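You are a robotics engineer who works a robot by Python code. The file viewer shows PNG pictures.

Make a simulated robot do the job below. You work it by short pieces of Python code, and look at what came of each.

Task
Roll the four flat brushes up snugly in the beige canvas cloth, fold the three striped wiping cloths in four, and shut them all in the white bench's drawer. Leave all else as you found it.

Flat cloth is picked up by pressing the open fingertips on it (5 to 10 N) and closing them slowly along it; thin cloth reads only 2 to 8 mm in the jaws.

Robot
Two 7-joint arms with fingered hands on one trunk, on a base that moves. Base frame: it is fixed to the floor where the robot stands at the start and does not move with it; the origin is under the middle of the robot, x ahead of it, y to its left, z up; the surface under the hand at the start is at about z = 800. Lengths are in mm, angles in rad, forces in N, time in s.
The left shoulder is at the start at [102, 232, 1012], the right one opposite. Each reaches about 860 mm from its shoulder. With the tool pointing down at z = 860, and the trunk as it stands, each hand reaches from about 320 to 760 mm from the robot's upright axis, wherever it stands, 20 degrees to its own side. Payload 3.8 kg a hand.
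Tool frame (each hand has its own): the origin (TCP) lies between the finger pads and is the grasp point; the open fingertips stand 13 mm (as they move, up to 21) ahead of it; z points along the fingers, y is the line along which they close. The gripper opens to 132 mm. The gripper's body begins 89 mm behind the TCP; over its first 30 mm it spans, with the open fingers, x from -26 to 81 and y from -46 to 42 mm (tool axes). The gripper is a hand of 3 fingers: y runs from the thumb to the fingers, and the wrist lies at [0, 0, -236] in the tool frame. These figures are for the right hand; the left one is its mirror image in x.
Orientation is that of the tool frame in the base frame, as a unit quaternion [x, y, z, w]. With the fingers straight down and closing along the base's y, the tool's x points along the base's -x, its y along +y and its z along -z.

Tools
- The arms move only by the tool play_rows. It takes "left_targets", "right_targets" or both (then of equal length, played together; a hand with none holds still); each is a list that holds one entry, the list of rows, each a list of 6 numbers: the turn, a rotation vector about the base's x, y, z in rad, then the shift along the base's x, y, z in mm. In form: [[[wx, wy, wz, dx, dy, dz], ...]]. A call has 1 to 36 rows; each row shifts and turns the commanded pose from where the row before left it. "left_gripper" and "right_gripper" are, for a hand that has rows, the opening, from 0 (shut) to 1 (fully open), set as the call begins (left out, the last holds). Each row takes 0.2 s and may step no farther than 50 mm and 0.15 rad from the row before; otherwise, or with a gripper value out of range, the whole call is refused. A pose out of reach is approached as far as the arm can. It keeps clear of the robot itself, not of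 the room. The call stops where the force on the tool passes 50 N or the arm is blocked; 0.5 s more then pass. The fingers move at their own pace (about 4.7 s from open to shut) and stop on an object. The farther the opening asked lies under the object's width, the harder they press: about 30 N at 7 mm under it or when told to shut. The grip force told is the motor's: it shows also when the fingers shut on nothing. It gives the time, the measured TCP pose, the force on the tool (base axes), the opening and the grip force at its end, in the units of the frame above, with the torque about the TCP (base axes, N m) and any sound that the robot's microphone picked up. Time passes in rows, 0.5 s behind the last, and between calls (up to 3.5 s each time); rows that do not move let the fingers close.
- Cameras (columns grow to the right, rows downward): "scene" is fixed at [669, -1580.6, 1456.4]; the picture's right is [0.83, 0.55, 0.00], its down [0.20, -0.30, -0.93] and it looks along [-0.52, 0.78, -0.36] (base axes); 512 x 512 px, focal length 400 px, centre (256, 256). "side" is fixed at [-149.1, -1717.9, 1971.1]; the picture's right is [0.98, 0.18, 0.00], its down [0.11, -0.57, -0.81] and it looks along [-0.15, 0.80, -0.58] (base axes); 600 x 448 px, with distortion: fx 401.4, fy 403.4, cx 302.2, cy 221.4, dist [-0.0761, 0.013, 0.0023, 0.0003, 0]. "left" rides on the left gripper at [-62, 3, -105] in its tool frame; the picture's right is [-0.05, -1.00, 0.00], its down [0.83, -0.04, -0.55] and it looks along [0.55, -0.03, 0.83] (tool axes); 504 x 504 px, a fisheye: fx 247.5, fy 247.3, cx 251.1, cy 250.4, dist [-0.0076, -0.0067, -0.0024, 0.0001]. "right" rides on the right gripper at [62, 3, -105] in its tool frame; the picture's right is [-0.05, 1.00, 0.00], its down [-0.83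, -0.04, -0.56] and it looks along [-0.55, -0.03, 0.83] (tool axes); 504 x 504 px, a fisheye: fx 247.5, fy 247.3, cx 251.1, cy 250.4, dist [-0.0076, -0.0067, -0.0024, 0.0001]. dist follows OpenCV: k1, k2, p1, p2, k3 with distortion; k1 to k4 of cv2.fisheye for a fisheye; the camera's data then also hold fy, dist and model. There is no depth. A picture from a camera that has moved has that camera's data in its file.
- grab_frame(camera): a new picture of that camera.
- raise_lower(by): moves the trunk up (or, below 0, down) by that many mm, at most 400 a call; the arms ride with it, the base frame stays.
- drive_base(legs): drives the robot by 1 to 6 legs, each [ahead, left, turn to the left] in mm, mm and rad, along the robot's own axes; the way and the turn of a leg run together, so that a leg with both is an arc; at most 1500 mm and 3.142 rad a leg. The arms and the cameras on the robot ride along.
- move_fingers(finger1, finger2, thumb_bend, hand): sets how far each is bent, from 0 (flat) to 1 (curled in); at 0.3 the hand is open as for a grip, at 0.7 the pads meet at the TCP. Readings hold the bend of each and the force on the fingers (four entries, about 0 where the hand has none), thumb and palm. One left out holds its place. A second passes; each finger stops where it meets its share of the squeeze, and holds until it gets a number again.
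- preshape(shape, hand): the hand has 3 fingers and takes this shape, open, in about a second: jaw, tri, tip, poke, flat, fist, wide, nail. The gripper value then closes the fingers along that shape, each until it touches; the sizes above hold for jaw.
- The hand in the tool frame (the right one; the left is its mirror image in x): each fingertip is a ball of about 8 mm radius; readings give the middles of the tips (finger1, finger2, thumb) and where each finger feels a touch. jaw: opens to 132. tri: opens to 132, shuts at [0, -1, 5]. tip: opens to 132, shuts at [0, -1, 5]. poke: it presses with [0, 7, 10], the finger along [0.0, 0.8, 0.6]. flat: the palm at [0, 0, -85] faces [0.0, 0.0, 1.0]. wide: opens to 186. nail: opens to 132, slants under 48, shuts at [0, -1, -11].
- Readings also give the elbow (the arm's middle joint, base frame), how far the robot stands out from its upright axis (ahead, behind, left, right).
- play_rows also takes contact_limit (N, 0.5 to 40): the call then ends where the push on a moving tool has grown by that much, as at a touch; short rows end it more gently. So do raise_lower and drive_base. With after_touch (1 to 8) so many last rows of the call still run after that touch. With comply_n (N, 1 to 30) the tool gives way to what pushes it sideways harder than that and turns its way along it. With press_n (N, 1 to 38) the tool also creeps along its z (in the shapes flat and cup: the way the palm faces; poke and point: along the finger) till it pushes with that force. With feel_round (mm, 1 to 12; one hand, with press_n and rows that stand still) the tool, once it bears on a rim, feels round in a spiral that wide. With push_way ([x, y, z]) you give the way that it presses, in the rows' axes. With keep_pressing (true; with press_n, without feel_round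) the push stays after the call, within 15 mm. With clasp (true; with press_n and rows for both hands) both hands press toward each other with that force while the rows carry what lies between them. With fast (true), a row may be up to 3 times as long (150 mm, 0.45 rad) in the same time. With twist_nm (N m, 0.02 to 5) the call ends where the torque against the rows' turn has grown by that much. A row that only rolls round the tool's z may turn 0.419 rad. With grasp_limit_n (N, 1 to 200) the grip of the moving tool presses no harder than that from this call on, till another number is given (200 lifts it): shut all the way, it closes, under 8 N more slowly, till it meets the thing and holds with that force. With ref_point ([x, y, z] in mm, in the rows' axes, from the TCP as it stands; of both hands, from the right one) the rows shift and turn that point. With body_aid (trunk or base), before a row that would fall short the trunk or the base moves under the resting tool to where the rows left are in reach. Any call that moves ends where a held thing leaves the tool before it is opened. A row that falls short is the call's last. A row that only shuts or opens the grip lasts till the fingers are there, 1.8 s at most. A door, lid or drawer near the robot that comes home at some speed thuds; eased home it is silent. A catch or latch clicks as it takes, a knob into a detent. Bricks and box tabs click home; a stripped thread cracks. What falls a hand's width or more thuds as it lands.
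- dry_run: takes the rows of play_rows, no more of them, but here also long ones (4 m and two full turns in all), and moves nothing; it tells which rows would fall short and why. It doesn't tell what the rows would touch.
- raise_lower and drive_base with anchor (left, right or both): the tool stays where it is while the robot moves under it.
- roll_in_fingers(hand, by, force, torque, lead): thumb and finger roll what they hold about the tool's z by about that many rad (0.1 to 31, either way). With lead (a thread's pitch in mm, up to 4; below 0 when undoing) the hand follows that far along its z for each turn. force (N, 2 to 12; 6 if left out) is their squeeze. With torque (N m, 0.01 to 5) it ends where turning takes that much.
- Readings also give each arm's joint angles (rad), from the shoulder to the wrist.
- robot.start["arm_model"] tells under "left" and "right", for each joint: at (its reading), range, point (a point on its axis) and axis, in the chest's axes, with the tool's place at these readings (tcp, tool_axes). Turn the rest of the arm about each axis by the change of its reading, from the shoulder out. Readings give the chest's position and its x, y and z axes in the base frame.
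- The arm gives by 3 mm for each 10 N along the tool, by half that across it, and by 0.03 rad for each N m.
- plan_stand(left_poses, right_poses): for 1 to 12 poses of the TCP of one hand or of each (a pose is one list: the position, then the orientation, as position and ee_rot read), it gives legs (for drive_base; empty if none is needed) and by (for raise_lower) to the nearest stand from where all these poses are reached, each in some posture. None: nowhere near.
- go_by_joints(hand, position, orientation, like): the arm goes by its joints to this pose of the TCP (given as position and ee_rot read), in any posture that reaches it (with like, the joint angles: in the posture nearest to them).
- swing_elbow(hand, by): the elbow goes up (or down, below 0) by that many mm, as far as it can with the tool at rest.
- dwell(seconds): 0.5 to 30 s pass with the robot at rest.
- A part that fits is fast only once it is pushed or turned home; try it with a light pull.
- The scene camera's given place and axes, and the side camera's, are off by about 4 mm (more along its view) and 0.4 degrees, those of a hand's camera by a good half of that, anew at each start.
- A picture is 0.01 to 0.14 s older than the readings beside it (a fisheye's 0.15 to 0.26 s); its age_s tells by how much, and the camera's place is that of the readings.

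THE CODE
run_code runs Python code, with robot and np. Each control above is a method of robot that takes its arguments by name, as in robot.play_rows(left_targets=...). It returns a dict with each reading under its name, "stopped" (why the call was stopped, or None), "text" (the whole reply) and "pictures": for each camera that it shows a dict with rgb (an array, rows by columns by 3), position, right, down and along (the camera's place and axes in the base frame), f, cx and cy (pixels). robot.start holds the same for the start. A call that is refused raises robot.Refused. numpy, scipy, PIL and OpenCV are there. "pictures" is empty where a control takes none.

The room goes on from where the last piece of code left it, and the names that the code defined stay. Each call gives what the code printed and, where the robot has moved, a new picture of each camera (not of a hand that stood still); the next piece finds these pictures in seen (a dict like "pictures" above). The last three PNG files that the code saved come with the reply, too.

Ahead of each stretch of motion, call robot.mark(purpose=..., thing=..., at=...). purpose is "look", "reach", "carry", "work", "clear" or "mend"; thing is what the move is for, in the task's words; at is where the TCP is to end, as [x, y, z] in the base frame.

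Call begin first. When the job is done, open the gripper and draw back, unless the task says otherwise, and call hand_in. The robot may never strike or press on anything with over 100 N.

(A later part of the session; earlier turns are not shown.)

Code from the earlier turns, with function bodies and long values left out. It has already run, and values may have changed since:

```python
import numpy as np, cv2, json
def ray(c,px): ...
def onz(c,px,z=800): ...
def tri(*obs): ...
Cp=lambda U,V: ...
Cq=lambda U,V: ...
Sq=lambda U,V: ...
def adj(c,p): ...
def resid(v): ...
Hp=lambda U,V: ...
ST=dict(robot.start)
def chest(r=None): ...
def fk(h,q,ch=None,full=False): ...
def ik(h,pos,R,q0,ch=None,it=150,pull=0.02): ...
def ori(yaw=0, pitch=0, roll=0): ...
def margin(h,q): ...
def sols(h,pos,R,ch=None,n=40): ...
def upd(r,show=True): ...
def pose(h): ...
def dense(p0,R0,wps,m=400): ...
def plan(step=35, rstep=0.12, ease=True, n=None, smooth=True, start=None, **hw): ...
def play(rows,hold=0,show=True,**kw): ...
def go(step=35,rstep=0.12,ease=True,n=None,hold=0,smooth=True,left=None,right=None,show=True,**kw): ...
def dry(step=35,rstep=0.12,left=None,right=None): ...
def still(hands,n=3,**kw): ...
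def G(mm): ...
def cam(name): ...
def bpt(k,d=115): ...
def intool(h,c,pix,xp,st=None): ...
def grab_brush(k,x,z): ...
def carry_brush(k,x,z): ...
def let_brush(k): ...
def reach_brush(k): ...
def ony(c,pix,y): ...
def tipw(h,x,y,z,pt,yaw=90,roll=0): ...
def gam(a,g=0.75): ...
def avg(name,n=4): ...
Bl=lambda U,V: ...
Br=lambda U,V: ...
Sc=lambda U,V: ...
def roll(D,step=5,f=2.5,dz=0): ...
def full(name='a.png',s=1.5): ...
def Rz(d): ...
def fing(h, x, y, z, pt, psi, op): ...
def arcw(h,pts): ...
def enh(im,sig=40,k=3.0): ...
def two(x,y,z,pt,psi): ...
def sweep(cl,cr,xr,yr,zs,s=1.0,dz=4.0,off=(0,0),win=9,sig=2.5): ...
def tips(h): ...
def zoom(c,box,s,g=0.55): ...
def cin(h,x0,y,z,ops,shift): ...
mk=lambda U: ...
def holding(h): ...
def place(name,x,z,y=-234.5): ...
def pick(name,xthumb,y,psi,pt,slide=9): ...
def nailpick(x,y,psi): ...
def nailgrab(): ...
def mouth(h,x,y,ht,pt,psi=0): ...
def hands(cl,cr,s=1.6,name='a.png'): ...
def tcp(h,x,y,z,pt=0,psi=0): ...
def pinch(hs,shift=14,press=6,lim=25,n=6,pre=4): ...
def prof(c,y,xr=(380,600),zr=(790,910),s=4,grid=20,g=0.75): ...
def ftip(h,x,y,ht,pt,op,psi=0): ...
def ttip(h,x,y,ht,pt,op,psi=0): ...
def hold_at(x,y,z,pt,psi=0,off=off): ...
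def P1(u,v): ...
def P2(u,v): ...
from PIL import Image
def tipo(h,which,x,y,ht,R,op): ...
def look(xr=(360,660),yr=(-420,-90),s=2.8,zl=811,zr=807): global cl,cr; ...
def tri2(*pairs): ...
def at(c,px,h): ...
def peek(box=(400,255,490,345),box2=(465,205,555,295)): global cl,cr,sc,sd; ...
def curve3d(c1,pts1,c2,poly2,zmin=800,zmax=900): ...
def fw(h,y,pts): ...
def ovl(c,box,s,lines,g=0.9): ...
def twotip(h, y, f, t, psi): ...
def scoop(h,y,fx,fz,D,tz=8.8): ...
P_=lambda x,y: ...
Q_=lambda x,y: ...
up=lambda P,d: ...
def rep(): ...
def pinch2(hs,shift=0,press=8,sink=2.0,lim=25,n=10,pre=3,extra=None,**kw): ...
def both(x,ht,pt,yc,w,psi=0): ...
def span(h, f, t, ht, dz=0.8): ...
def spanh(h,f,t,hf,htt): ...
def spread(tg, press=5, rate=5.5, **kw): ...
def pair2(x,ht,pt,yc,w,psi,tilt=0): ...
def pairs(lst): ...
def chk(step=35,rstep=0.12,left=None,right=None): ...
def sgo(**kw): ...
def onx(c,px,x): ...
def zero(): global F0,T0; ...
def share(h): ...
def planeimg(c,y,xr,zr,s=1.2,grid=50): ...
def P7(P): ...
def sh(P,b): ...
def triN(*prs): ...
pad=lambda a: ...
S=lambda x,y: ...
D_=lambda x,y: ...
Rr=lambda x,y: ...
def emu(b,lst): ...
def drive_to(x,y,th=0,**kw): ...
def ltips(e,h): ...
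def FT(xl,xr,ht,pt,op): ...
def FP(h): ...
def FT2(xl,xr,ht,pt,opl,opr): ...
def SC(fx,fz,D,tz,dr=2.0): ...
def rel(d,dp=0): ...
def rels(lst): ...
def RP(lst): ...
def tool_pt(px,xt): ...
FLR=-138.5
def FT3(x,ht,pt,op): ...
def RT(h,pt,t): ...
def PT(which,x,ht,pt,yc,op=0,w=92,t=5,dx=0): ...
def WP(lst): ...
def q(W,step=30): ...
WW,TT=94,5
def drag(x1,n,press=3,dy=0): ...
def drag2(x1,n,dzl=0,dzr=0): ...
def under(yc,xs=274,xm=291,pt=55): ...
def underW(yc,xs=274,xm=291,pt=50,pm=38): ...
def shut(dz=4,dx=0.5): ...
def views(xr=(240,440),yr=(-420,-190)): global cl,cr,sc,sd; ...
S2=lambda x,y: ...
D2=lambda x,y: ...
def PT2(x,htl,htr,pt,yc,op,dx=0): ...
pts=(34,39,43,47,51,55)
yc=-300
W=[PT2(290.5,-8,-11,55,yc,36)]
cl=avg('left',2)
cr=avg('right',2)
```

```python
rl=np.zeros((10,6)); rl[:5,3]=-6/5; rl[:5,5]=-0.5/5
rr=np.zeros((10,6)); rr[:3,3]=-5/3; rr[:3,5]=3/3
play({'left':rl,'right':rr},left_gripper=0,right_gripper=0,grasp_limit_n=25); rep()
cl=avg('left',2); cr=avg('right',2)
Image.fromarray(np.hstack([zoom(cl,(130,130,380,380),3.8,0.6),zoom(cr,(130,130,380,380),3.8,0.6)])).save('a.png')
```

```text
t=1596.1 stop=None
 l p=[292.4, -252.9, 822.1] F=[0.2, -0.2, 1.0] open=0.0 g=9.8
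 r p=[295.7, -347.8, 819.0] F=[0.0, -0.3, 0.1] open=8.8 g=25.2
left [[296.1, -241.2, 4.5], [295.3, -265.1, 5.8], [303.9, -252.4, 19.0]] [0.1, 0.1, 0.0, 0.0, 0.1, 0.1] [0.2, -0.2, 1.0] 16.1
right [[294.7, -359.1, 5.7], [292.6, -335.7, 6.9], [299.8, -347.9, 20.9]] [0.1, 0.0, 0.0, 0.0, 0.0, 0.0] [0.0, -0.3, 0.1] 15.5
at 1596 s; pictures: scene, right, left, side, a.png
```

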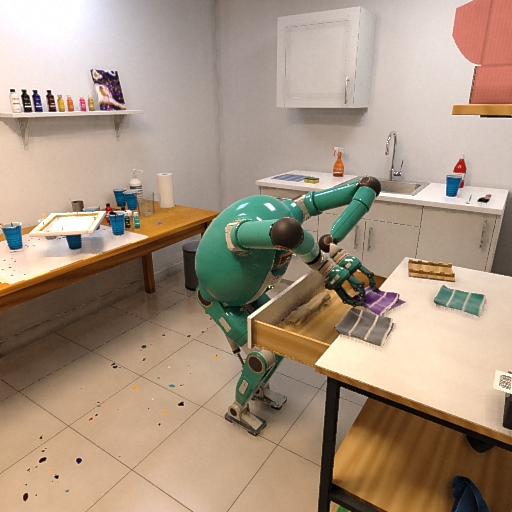

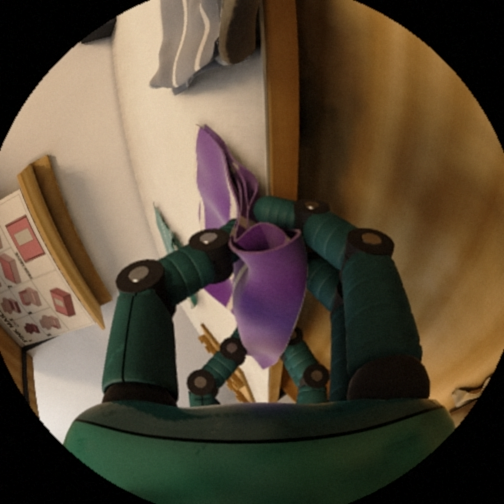

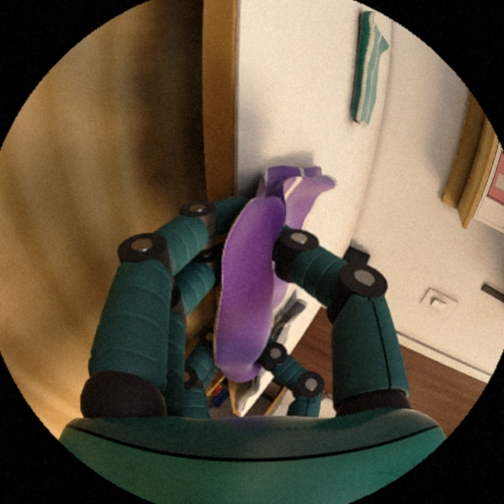

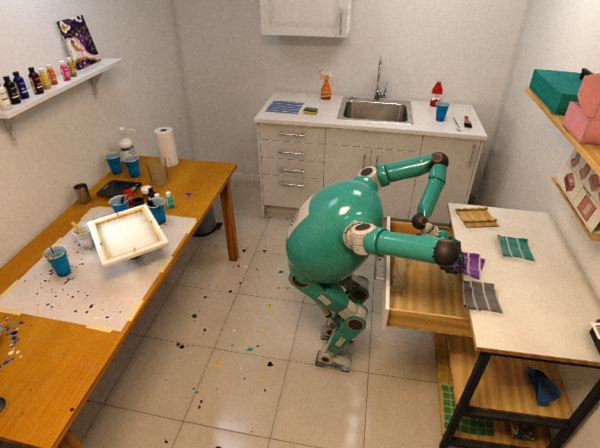

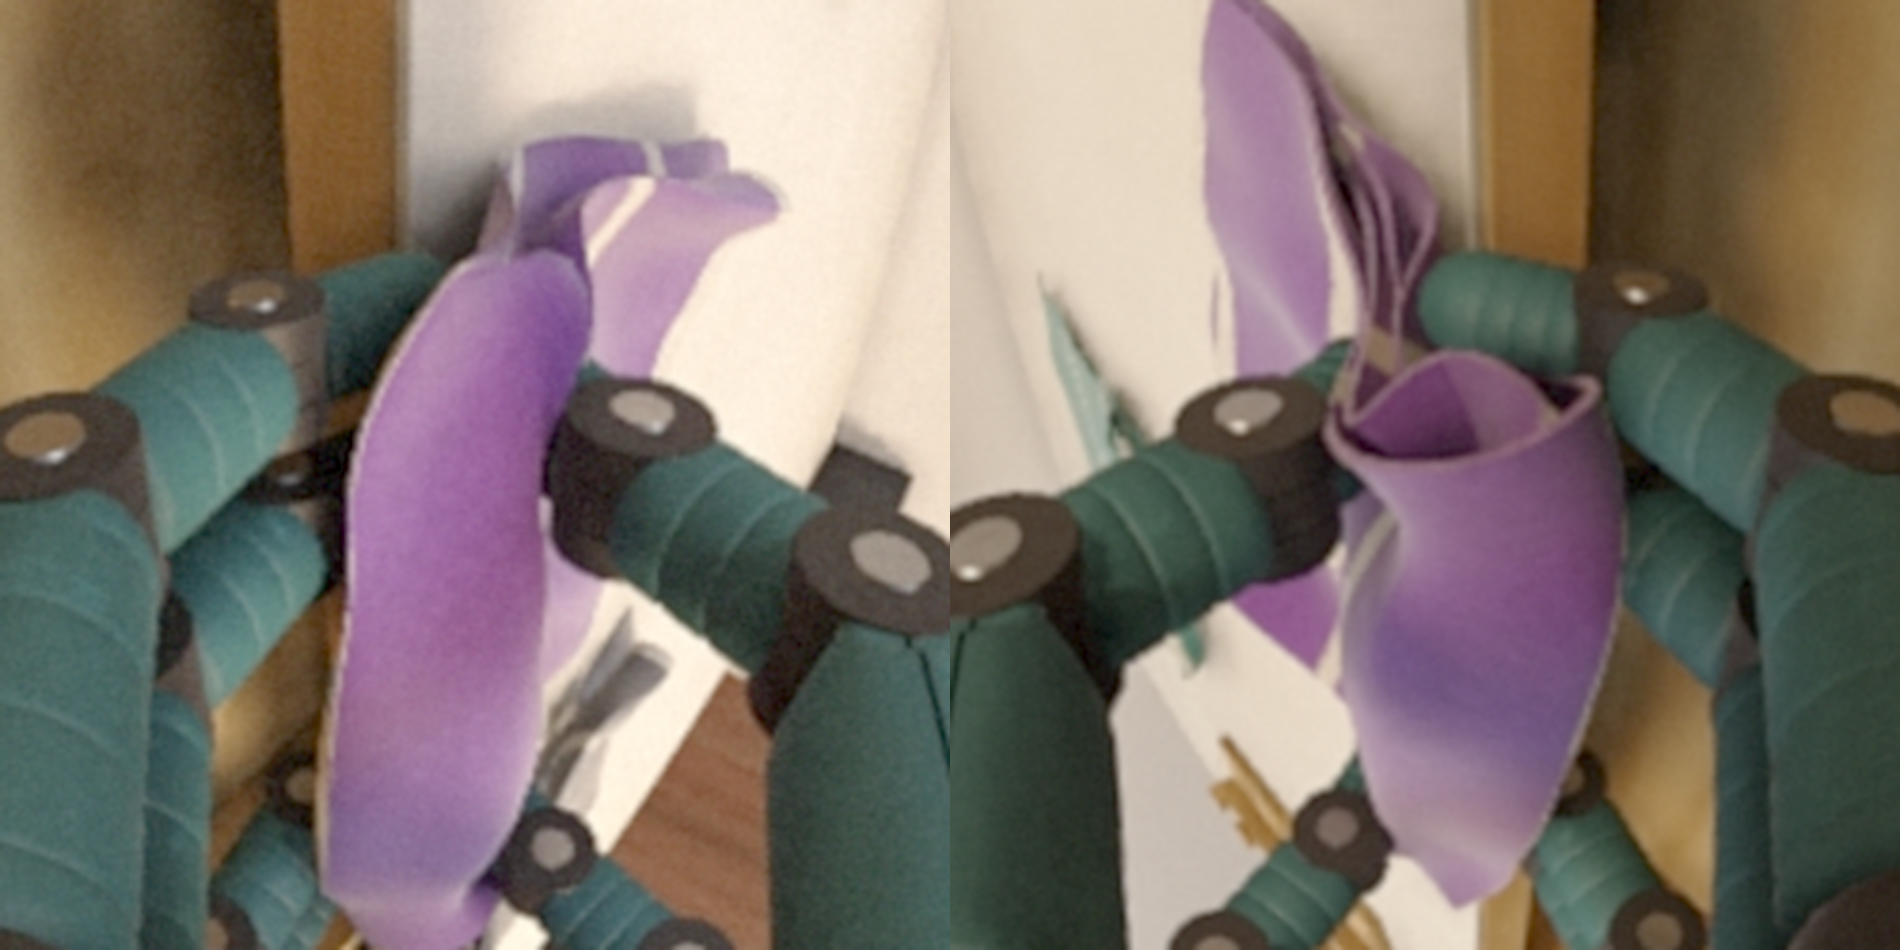

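```python
W1=[PT('m',294,38,47,-300,0,WW,TT),PT('m',284,66,39,-298,0,WW,TT)]
W2=[PT('m',272,98,30,-292,0,WW,TT),PT('m',262,112,24,-284,0,WW,TT)]
print(q(W1+W2,20))
robot.mark(purpose='carry',thing='purple striped wiping cloth',at=[150,-321,690])
sgo(**WP(W1),step=14); rep()
peek((340,250,430,340),(425,215,515,305))
```

```text
(True, '')
t=1597.9 stop=None
 l p=[278.1, -250.7, 877.1] F=[-0.4, -0.2, 0.7] open=0.0 g=24.3
 r p=[280.7, -345.0, 872.8] F=[0.3, -0.2, -0.5] open=8.5 g=25.5
left [[278.7, -238.9, 59.8], [278.1, -262.7, 61.2], [289.5, -251.1, 71.0]] [0.0, 0.0, 0.1, 0.0, 0.0, 0.1] [-0.4, -0.2, 0.7] 15.3
right [[276.7, -356.3, 60.3], [275.0, -332.9, 62.0], [285.9, -345.1, 73.3]] [0.0, 0.0, 0.1, 0.0, 0.0, 0.0] [0.3, -0.2, -0.5] 15.5
at 1598 s; pictures: scene, right, left, side, a.png, b.png
```

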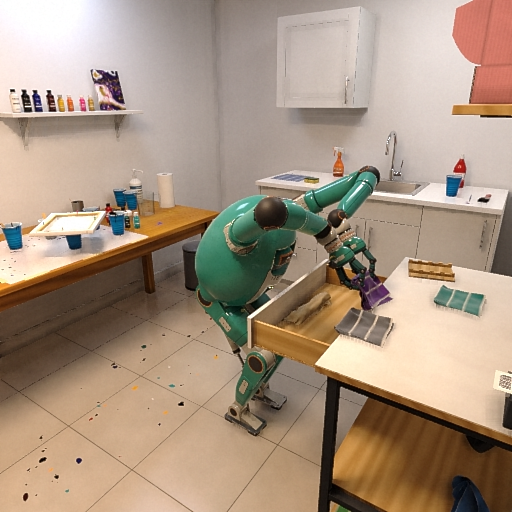

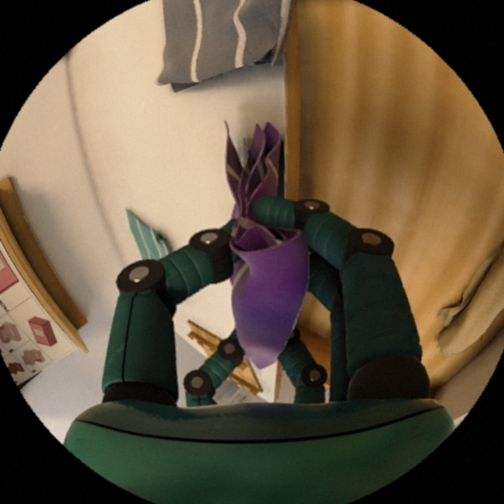

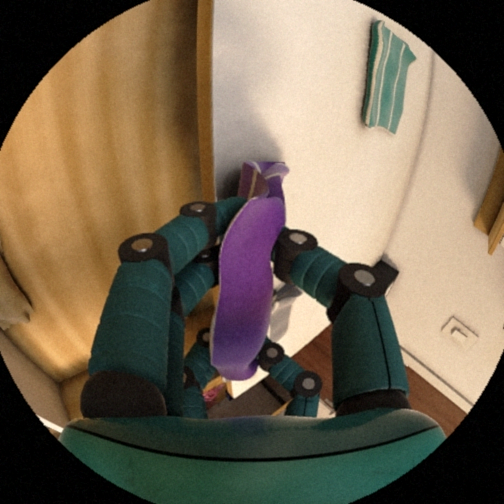

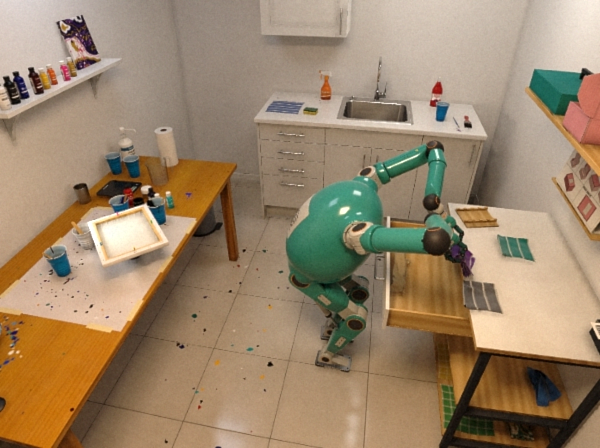

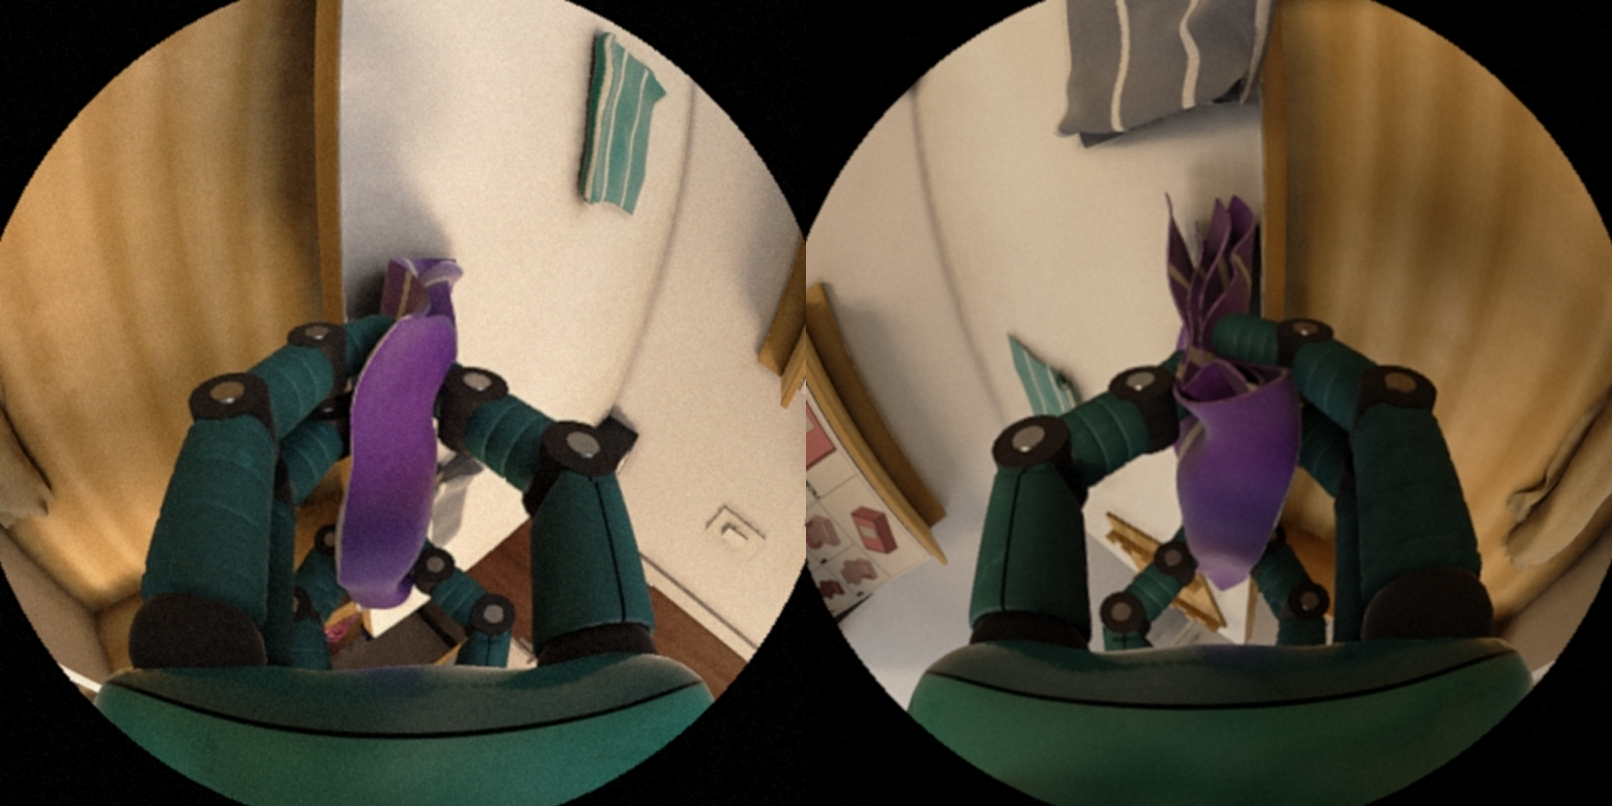

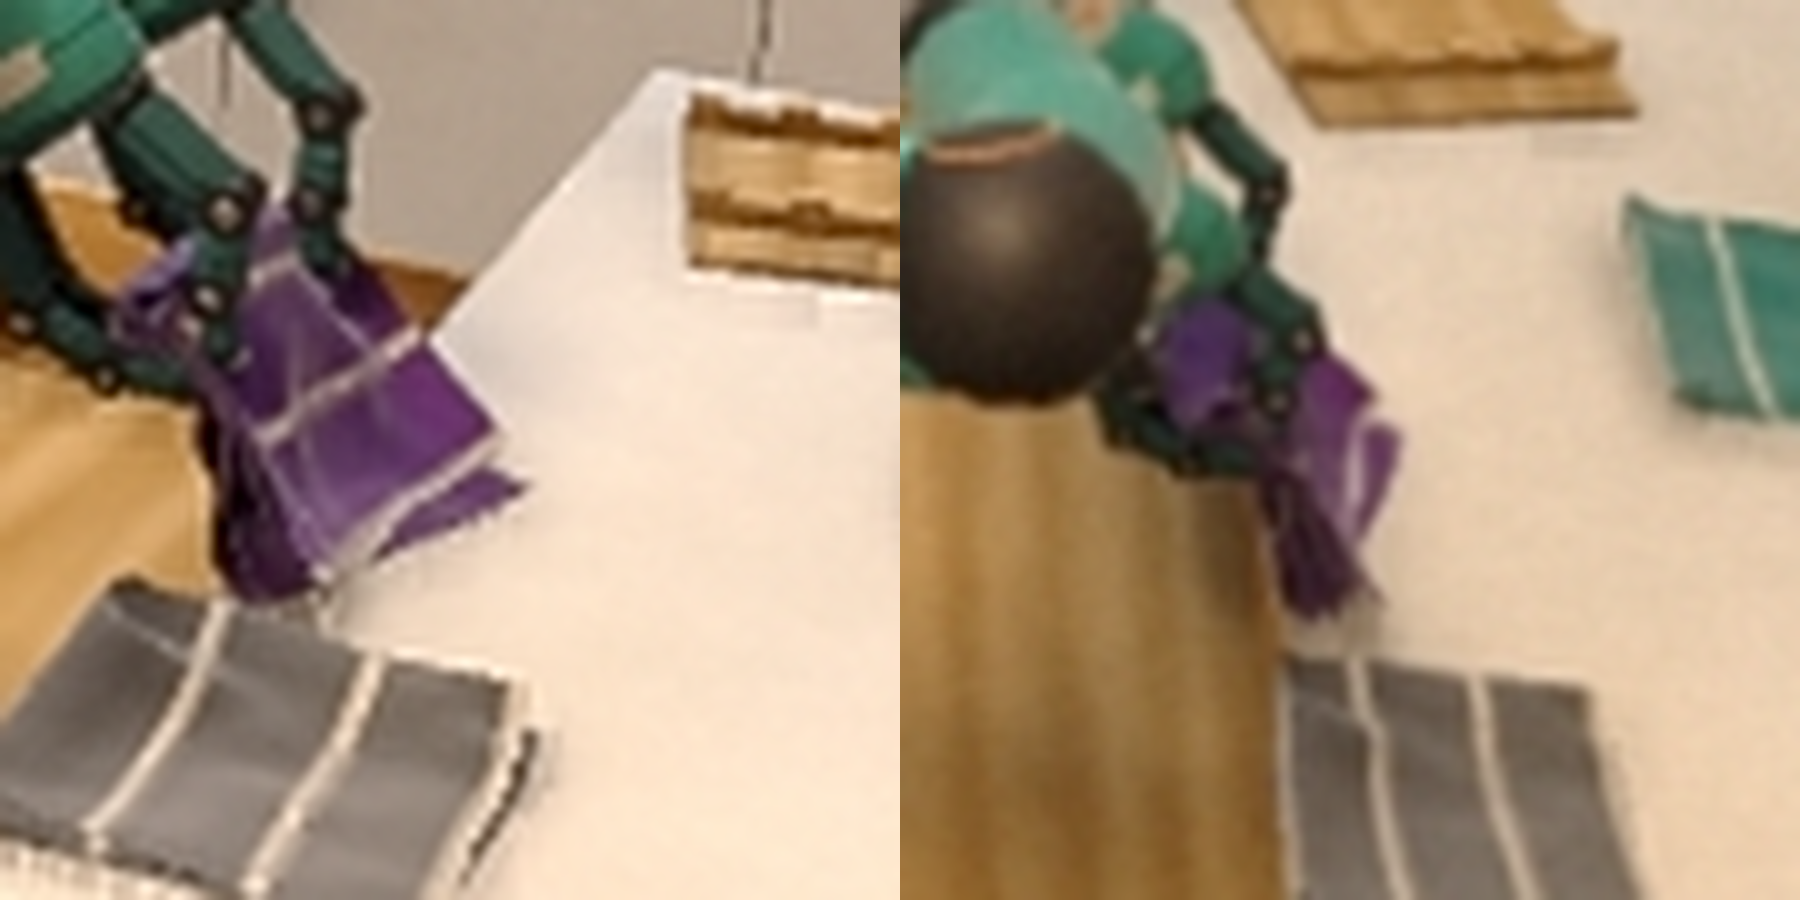

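```python
yc=-274
for xe in (165,185,210):
  for pe in (20,26,32,38,44):
    W=[PT('m',250,84,33,-290,0,WW,TT),PT('m',228,66,30,-282,0,WW,TT),PT('m',240,10,30,yc,0,WW,TT),PT('m',xe+100,FLR+108,30,yc,0,WW,TT),PT('m',xe+62,FLR+94,(30+pe)/2,yc,0,WW,TT),PT('m',xe+28,FLR+64,pe,yc,0,WW,TT),PT('m',xe+7,FLR+34,pe,yc,0,WW,TT),PT('m',xe,FLR+18,pe,yc,0,WW,TT)]
    print(xe,pe,q(W,30))
print(ST['trunk travel left (down, up)'],ST['chest position'])
```

```text
165 20 (True, '')
165 26 (True, '')
165 32 (True, '')
165 38 (False, 'right hand would fall short: row 9, 10 (row 9: joint 4 at its end (1 is at the shoulder); short by 16.0 mm and 0.017 rad; the last pose is in rea')
165 44 (False, 'right hand would fall short: row 9, 10 (row 9: joint 1, 3, 4 at its end (1 is at the shoulder); short by 21.0 mm and 0.052 rad; the last pose is ')
185 20 (True, '')
185 26 (True, '')
185 32 (True, '')
185 38 (True, '')
185 44 (True, '')
210 20 (True, '')
210 26 (True, '')
210 32 (True, '')
210 38 (True, '')
210 44 (True, '')
[-295.0, 187.0] [-178.9, -239.5, 996.8]
at 1598 s; pictures: scene, side
```

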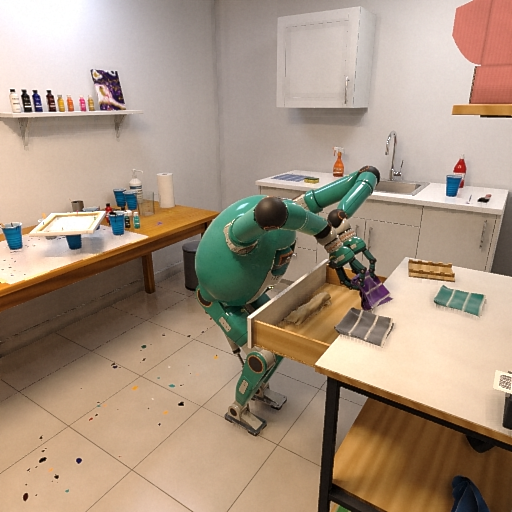

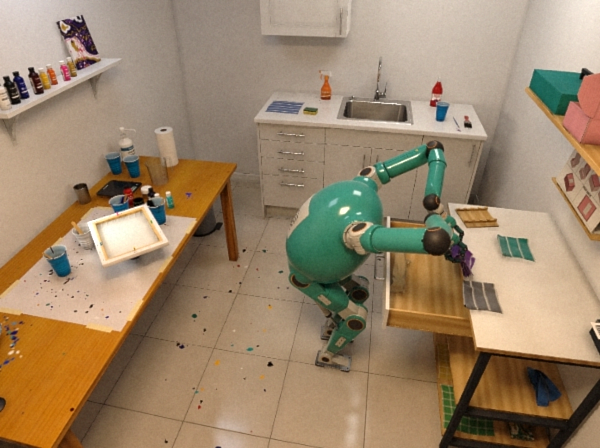

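```python
yc=-274
W=[PT('m',252,80,35,-293,0,WW,TT),PT('m',228,62,32,-285,0,WW,TT),PT('m',238,16,32,yc-2,0,WW,TT),PT('m',264,-24,33,yc,0,WW,TT)]
sgo(**WP(W),step=18); rep()
peek((310,260,400,350),(400,225,490,315))
```

```text
t=1600.5 stop=None
 l p=[258.7, -226.5, 785.9] F=[-0.8, -1.1, 0.5] open=0.0 g=25.4
 r p=[261.8, -322.0, 782.2] F=[0.2, 0.8, -0.6] open=8.5 g=25.1
left [[258.2, -214.7, -31.1], [257.7, -238.5, -29.7], [270.1, -226.9, -21.1]] [0.0, 0.0, 0.0, 0.1, 0.0, 0.0] [-0.8, -1.1, 0.5] 15.3
right [[256.9, -333.3, -29.9], [255.4, -309.9, -28.0], [267.3, -322.1, -17.8]] [0.0, 0.0, 0.0, 0.1, 0.0, 0.0] [0.2, 0.8, -0.6] 15.5
at 1601 s; pictures: scene, right, left, side, a.png, b.png
```

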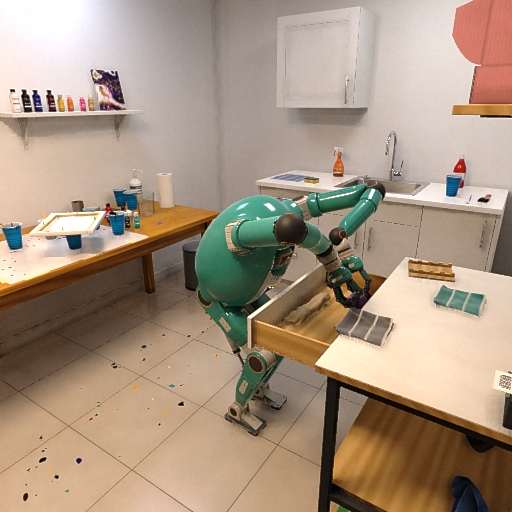

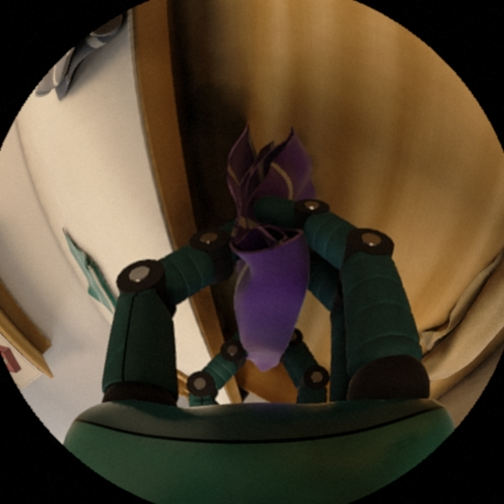

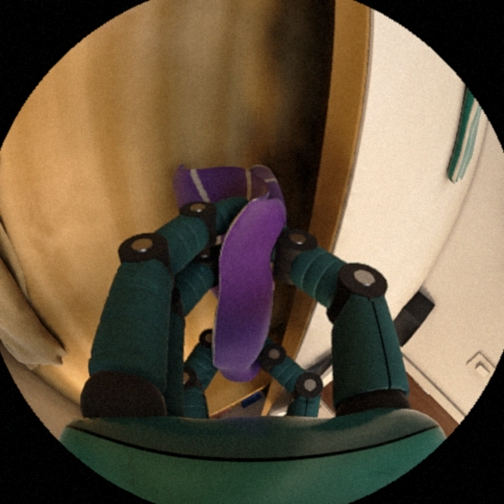

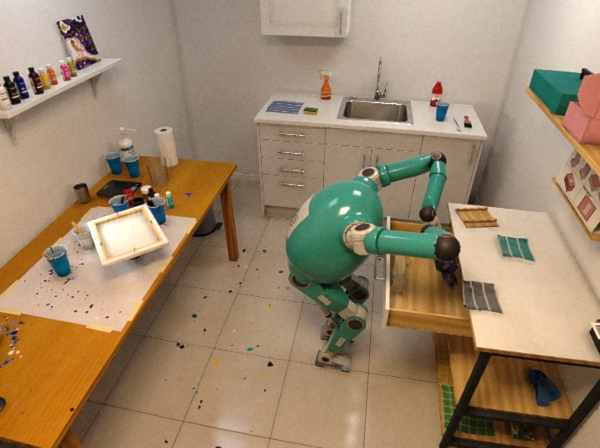

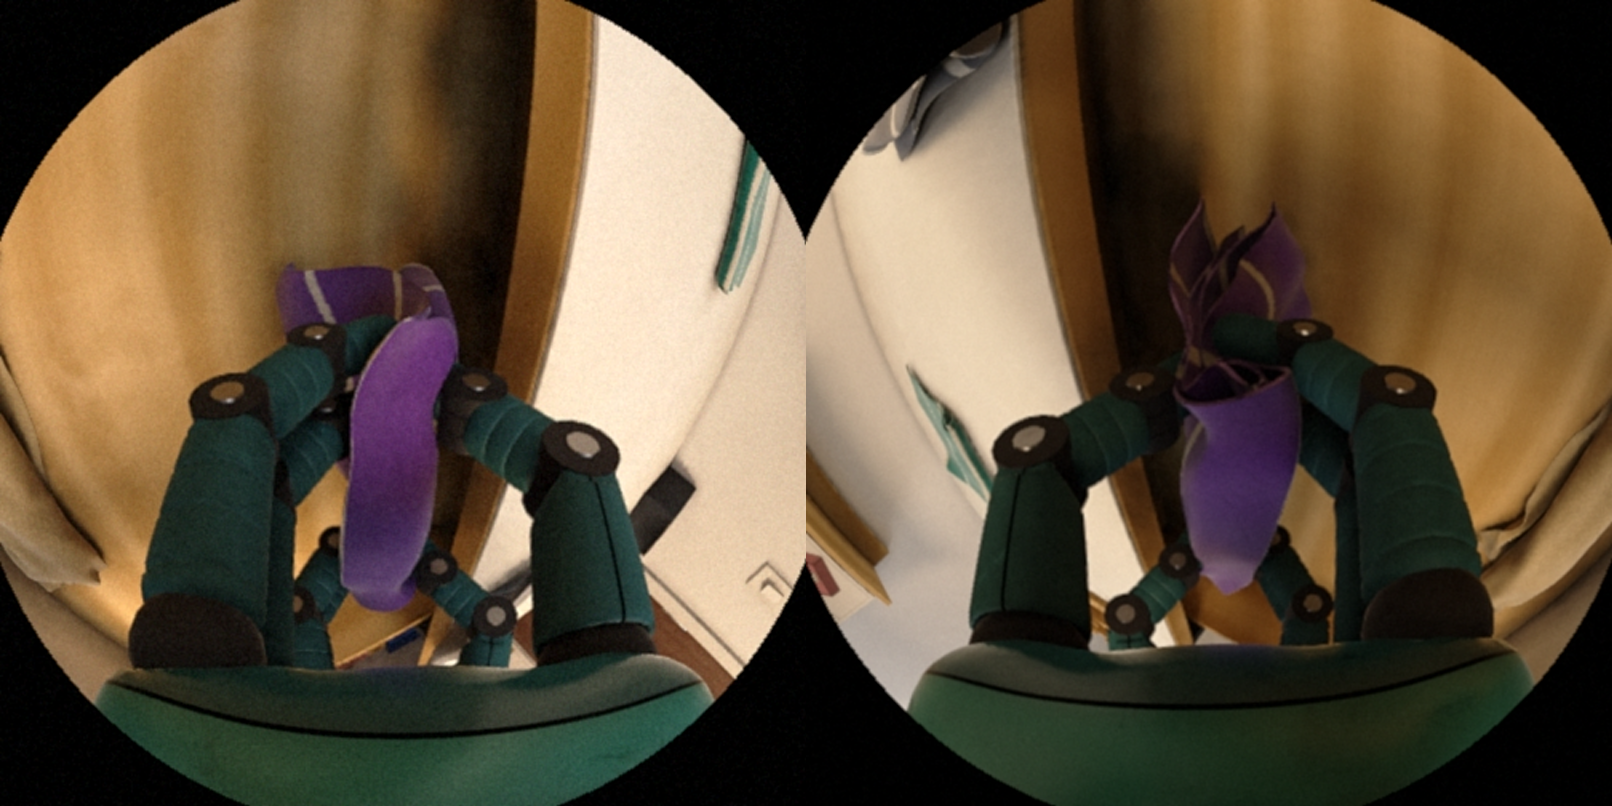

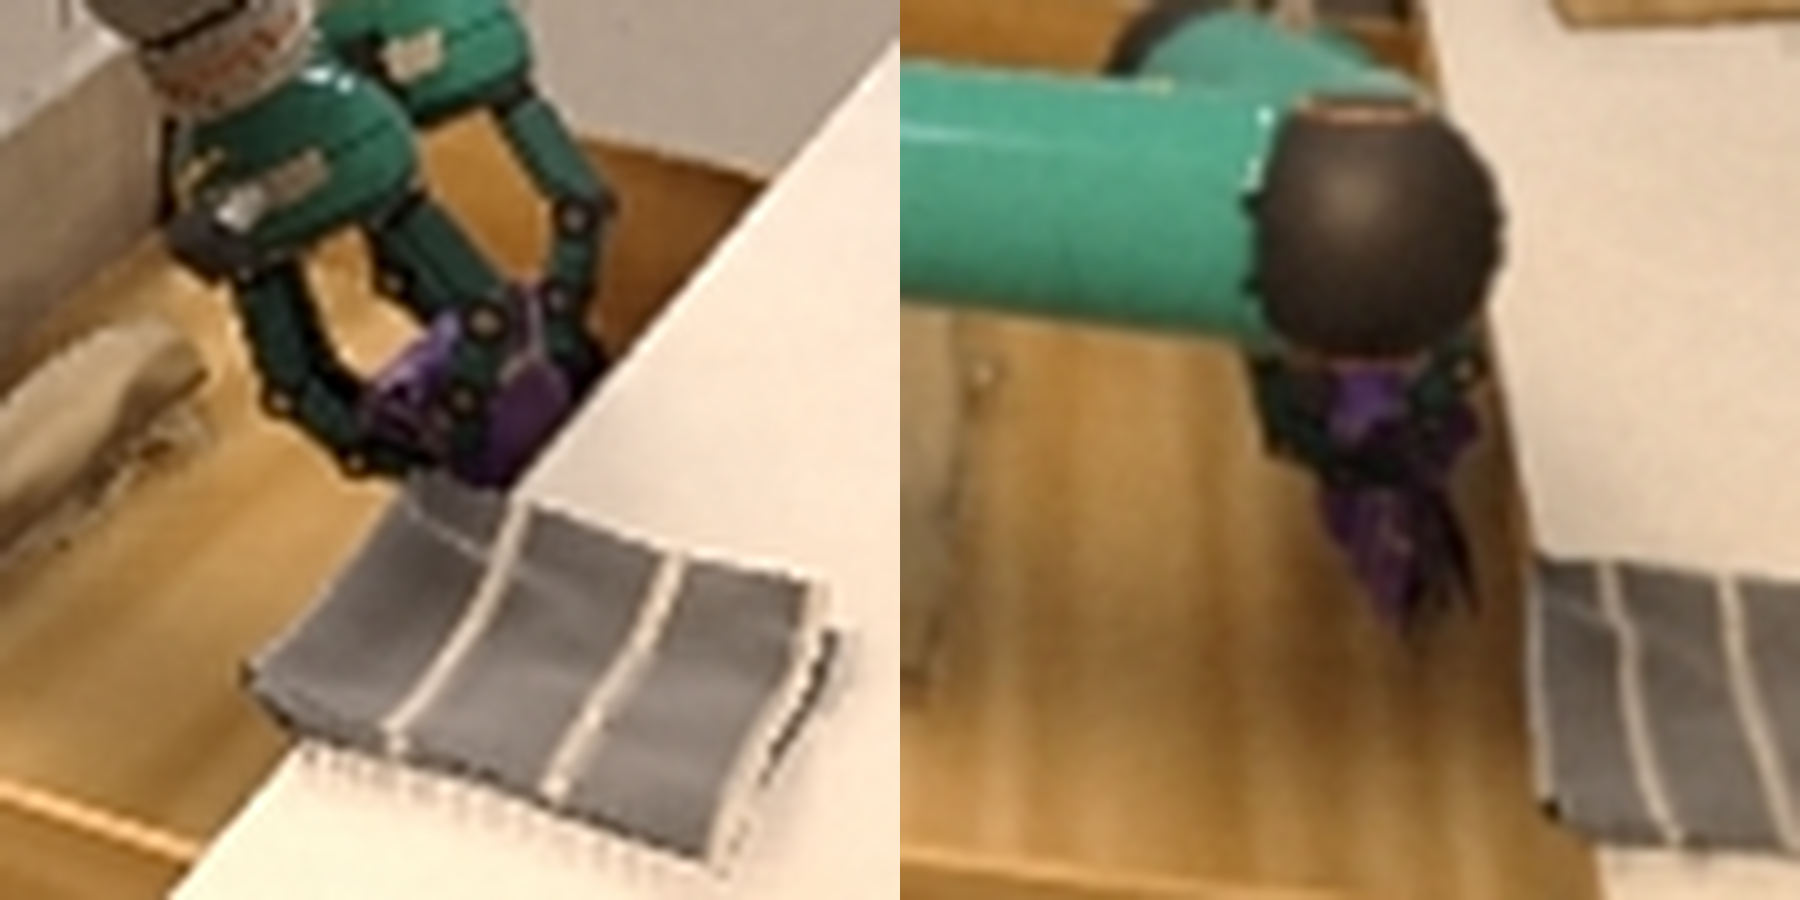

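```python
for xe,pe in ((172,36),(176,38),(180,40)):
    W=[PT('m',250,FLR+99,33,yc,0,WW,TT),PT('m',214,FLR+78,34,yc,0,WW,TT),PT('m',xe+12,FLR+47,pe-2,yc,0,WW,TT),PT('m',xe,FLR+22,pe,yc,0,WW,TT)]
    r=q(W,20); print(xe,pe,r)
    if r[0]: break
sgo(**WP(W),step=14); rep()
peek((300,265,390,355),(385,230,475,320))
```

```text
172 36 (True, '')
DRY: right hand would fall short: row 4 (row 4: joint 3, 4 at its end (1 is at the shoulder); short by 6.0 mm and 0.0 rad; another posture of the arm reaches the last pose; with body_aid the robot looks for a place from which the rows are in reach)
left fingertips at the last pose, as now bent (base frame): [[163.0, -215.0, 684.0], [163.0, -239.0, 686.0], [175.0, -227.0, 695.0]]
right fingertips at the
Traceback (most recent call last):
  File "code489", line 5, in <module>
    sgo(**WP(W),step=14); rep()
    ~~~^^^^^^^^^^^^^^^^^
  File "code388", line 9, in sgo
    if not chk(left=kw.get('left'),right=kw.get('right')): raise RuntimeError('out of reach')
                                                           ^^^^^^^^^^^^^^^^^^^^^^^^^^^^^^^^^^
RuntimeError: out of reach
at 1601 s; pictures: scene, side
```

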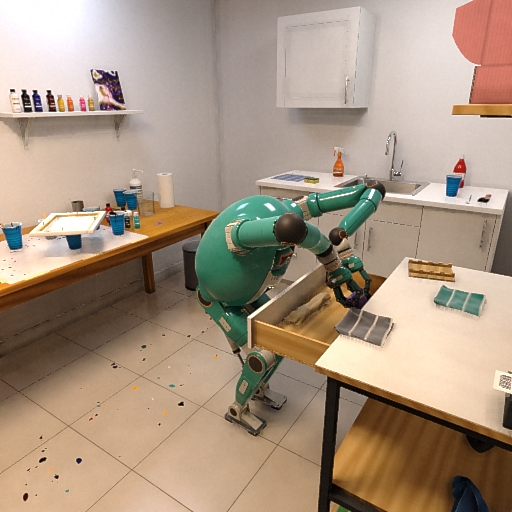

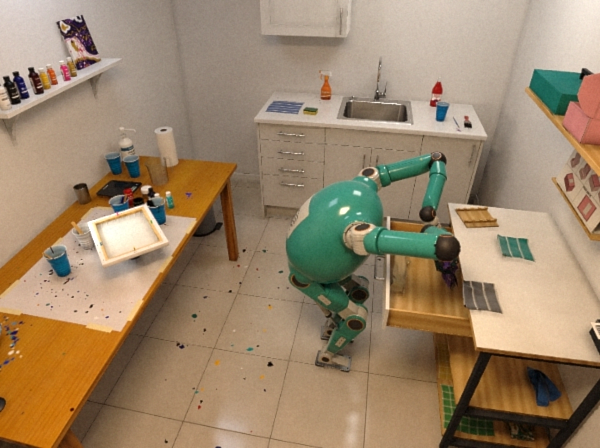

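```python
def layW(yc,xe,pe,pm): return [PT('m',250,FLR+99,pm+1,yc,0,WW,TT),PT('m',214,FLR+78,pm,yc,0,WW,TT),PT('m',xe+12,FLR+47,(pm+pe)/2,yc,0,WW,TT),PT('m',xe,FLR+21,pe,yc,0,WW,TT)]
def relW(yc,xe,pe,op=70): return [PT('f',xe-7-22,FLR+16,pe-2,yc,op*0.6,WW,TT),PT('f',xe-7-42,FLR+17,pe-7,yc,op,WW,TT),PT('f',xe-7-52,FLR+50,pe-16,yc,op,WW,TT),PT('f',xe-7-30,FLR+110,pe-16,yc,op,WW,TT)]
for xe,pe,pm in ((174,33,30),(176,31,29),(180,34,30),(184,36,31)):
    W=layW(yc,xe,pe,pm); R_=relW(yc,xe,pe)
    print(xe,pe,pm,q(W,14),q(W,35),q(W+R_,20))
```

```text
174 33 30 (True, '') (True, '') (True, '')
176 31 29 (True, '') (True, '') (True, '')
180 34 30 (True, '') (True, '') (True, '')
184 36 31 (True, '') (True, '') (True, '')
at 1601 s; pictures: scene, side
```

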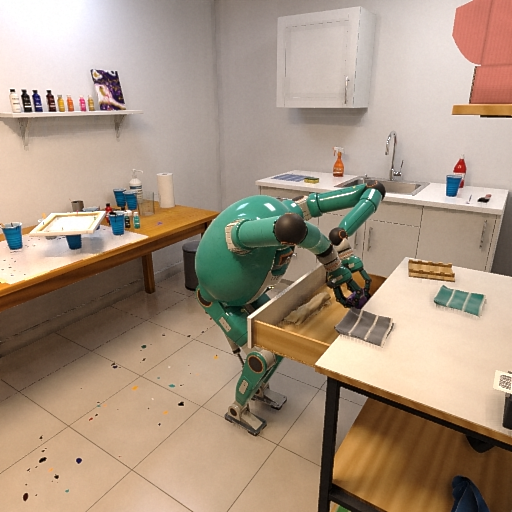

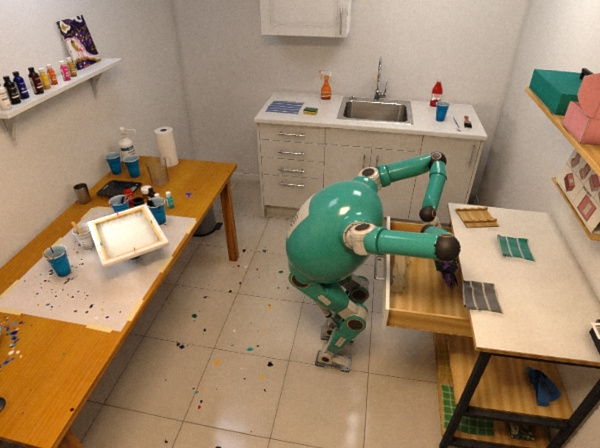

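```python
W=layW(yc,183,36,31)
sgo(**WP(W),step=14); rep()
peek((300,265,390,355),(385,230,475,320))
```

```text
t=1603.9 stop=None
 l p=[175.9, -227.2, 694.0] F=[-0.9, -1.3, 1.9] open=0.0 g=25.0
 r p=[179.6, -321.3, 689.7] F=[0.1, 0.9, -0.4] open=8.3 g=25.5
left [[176.0, -215.5, -123.2], [175.4, -239.2, -121.8], [187.4, -227.6, -112.5]] [0.0, 0.1, 0.0, 0.0, 0.0, 0.1] [-0.9, -1.3, 1.9] 15.3
right [[175.2, -332.6, -122.7], [173.5, -309.2, -120.7], [185.0, -321.4, -110.0]] [0.0, 0.1, 0.1, 0.1, 0.1, 0.0] [0.1, 0.9, -0.4] 15.5
at 1604 s; pictures: scene, right, left, side, a.png, b.png
```

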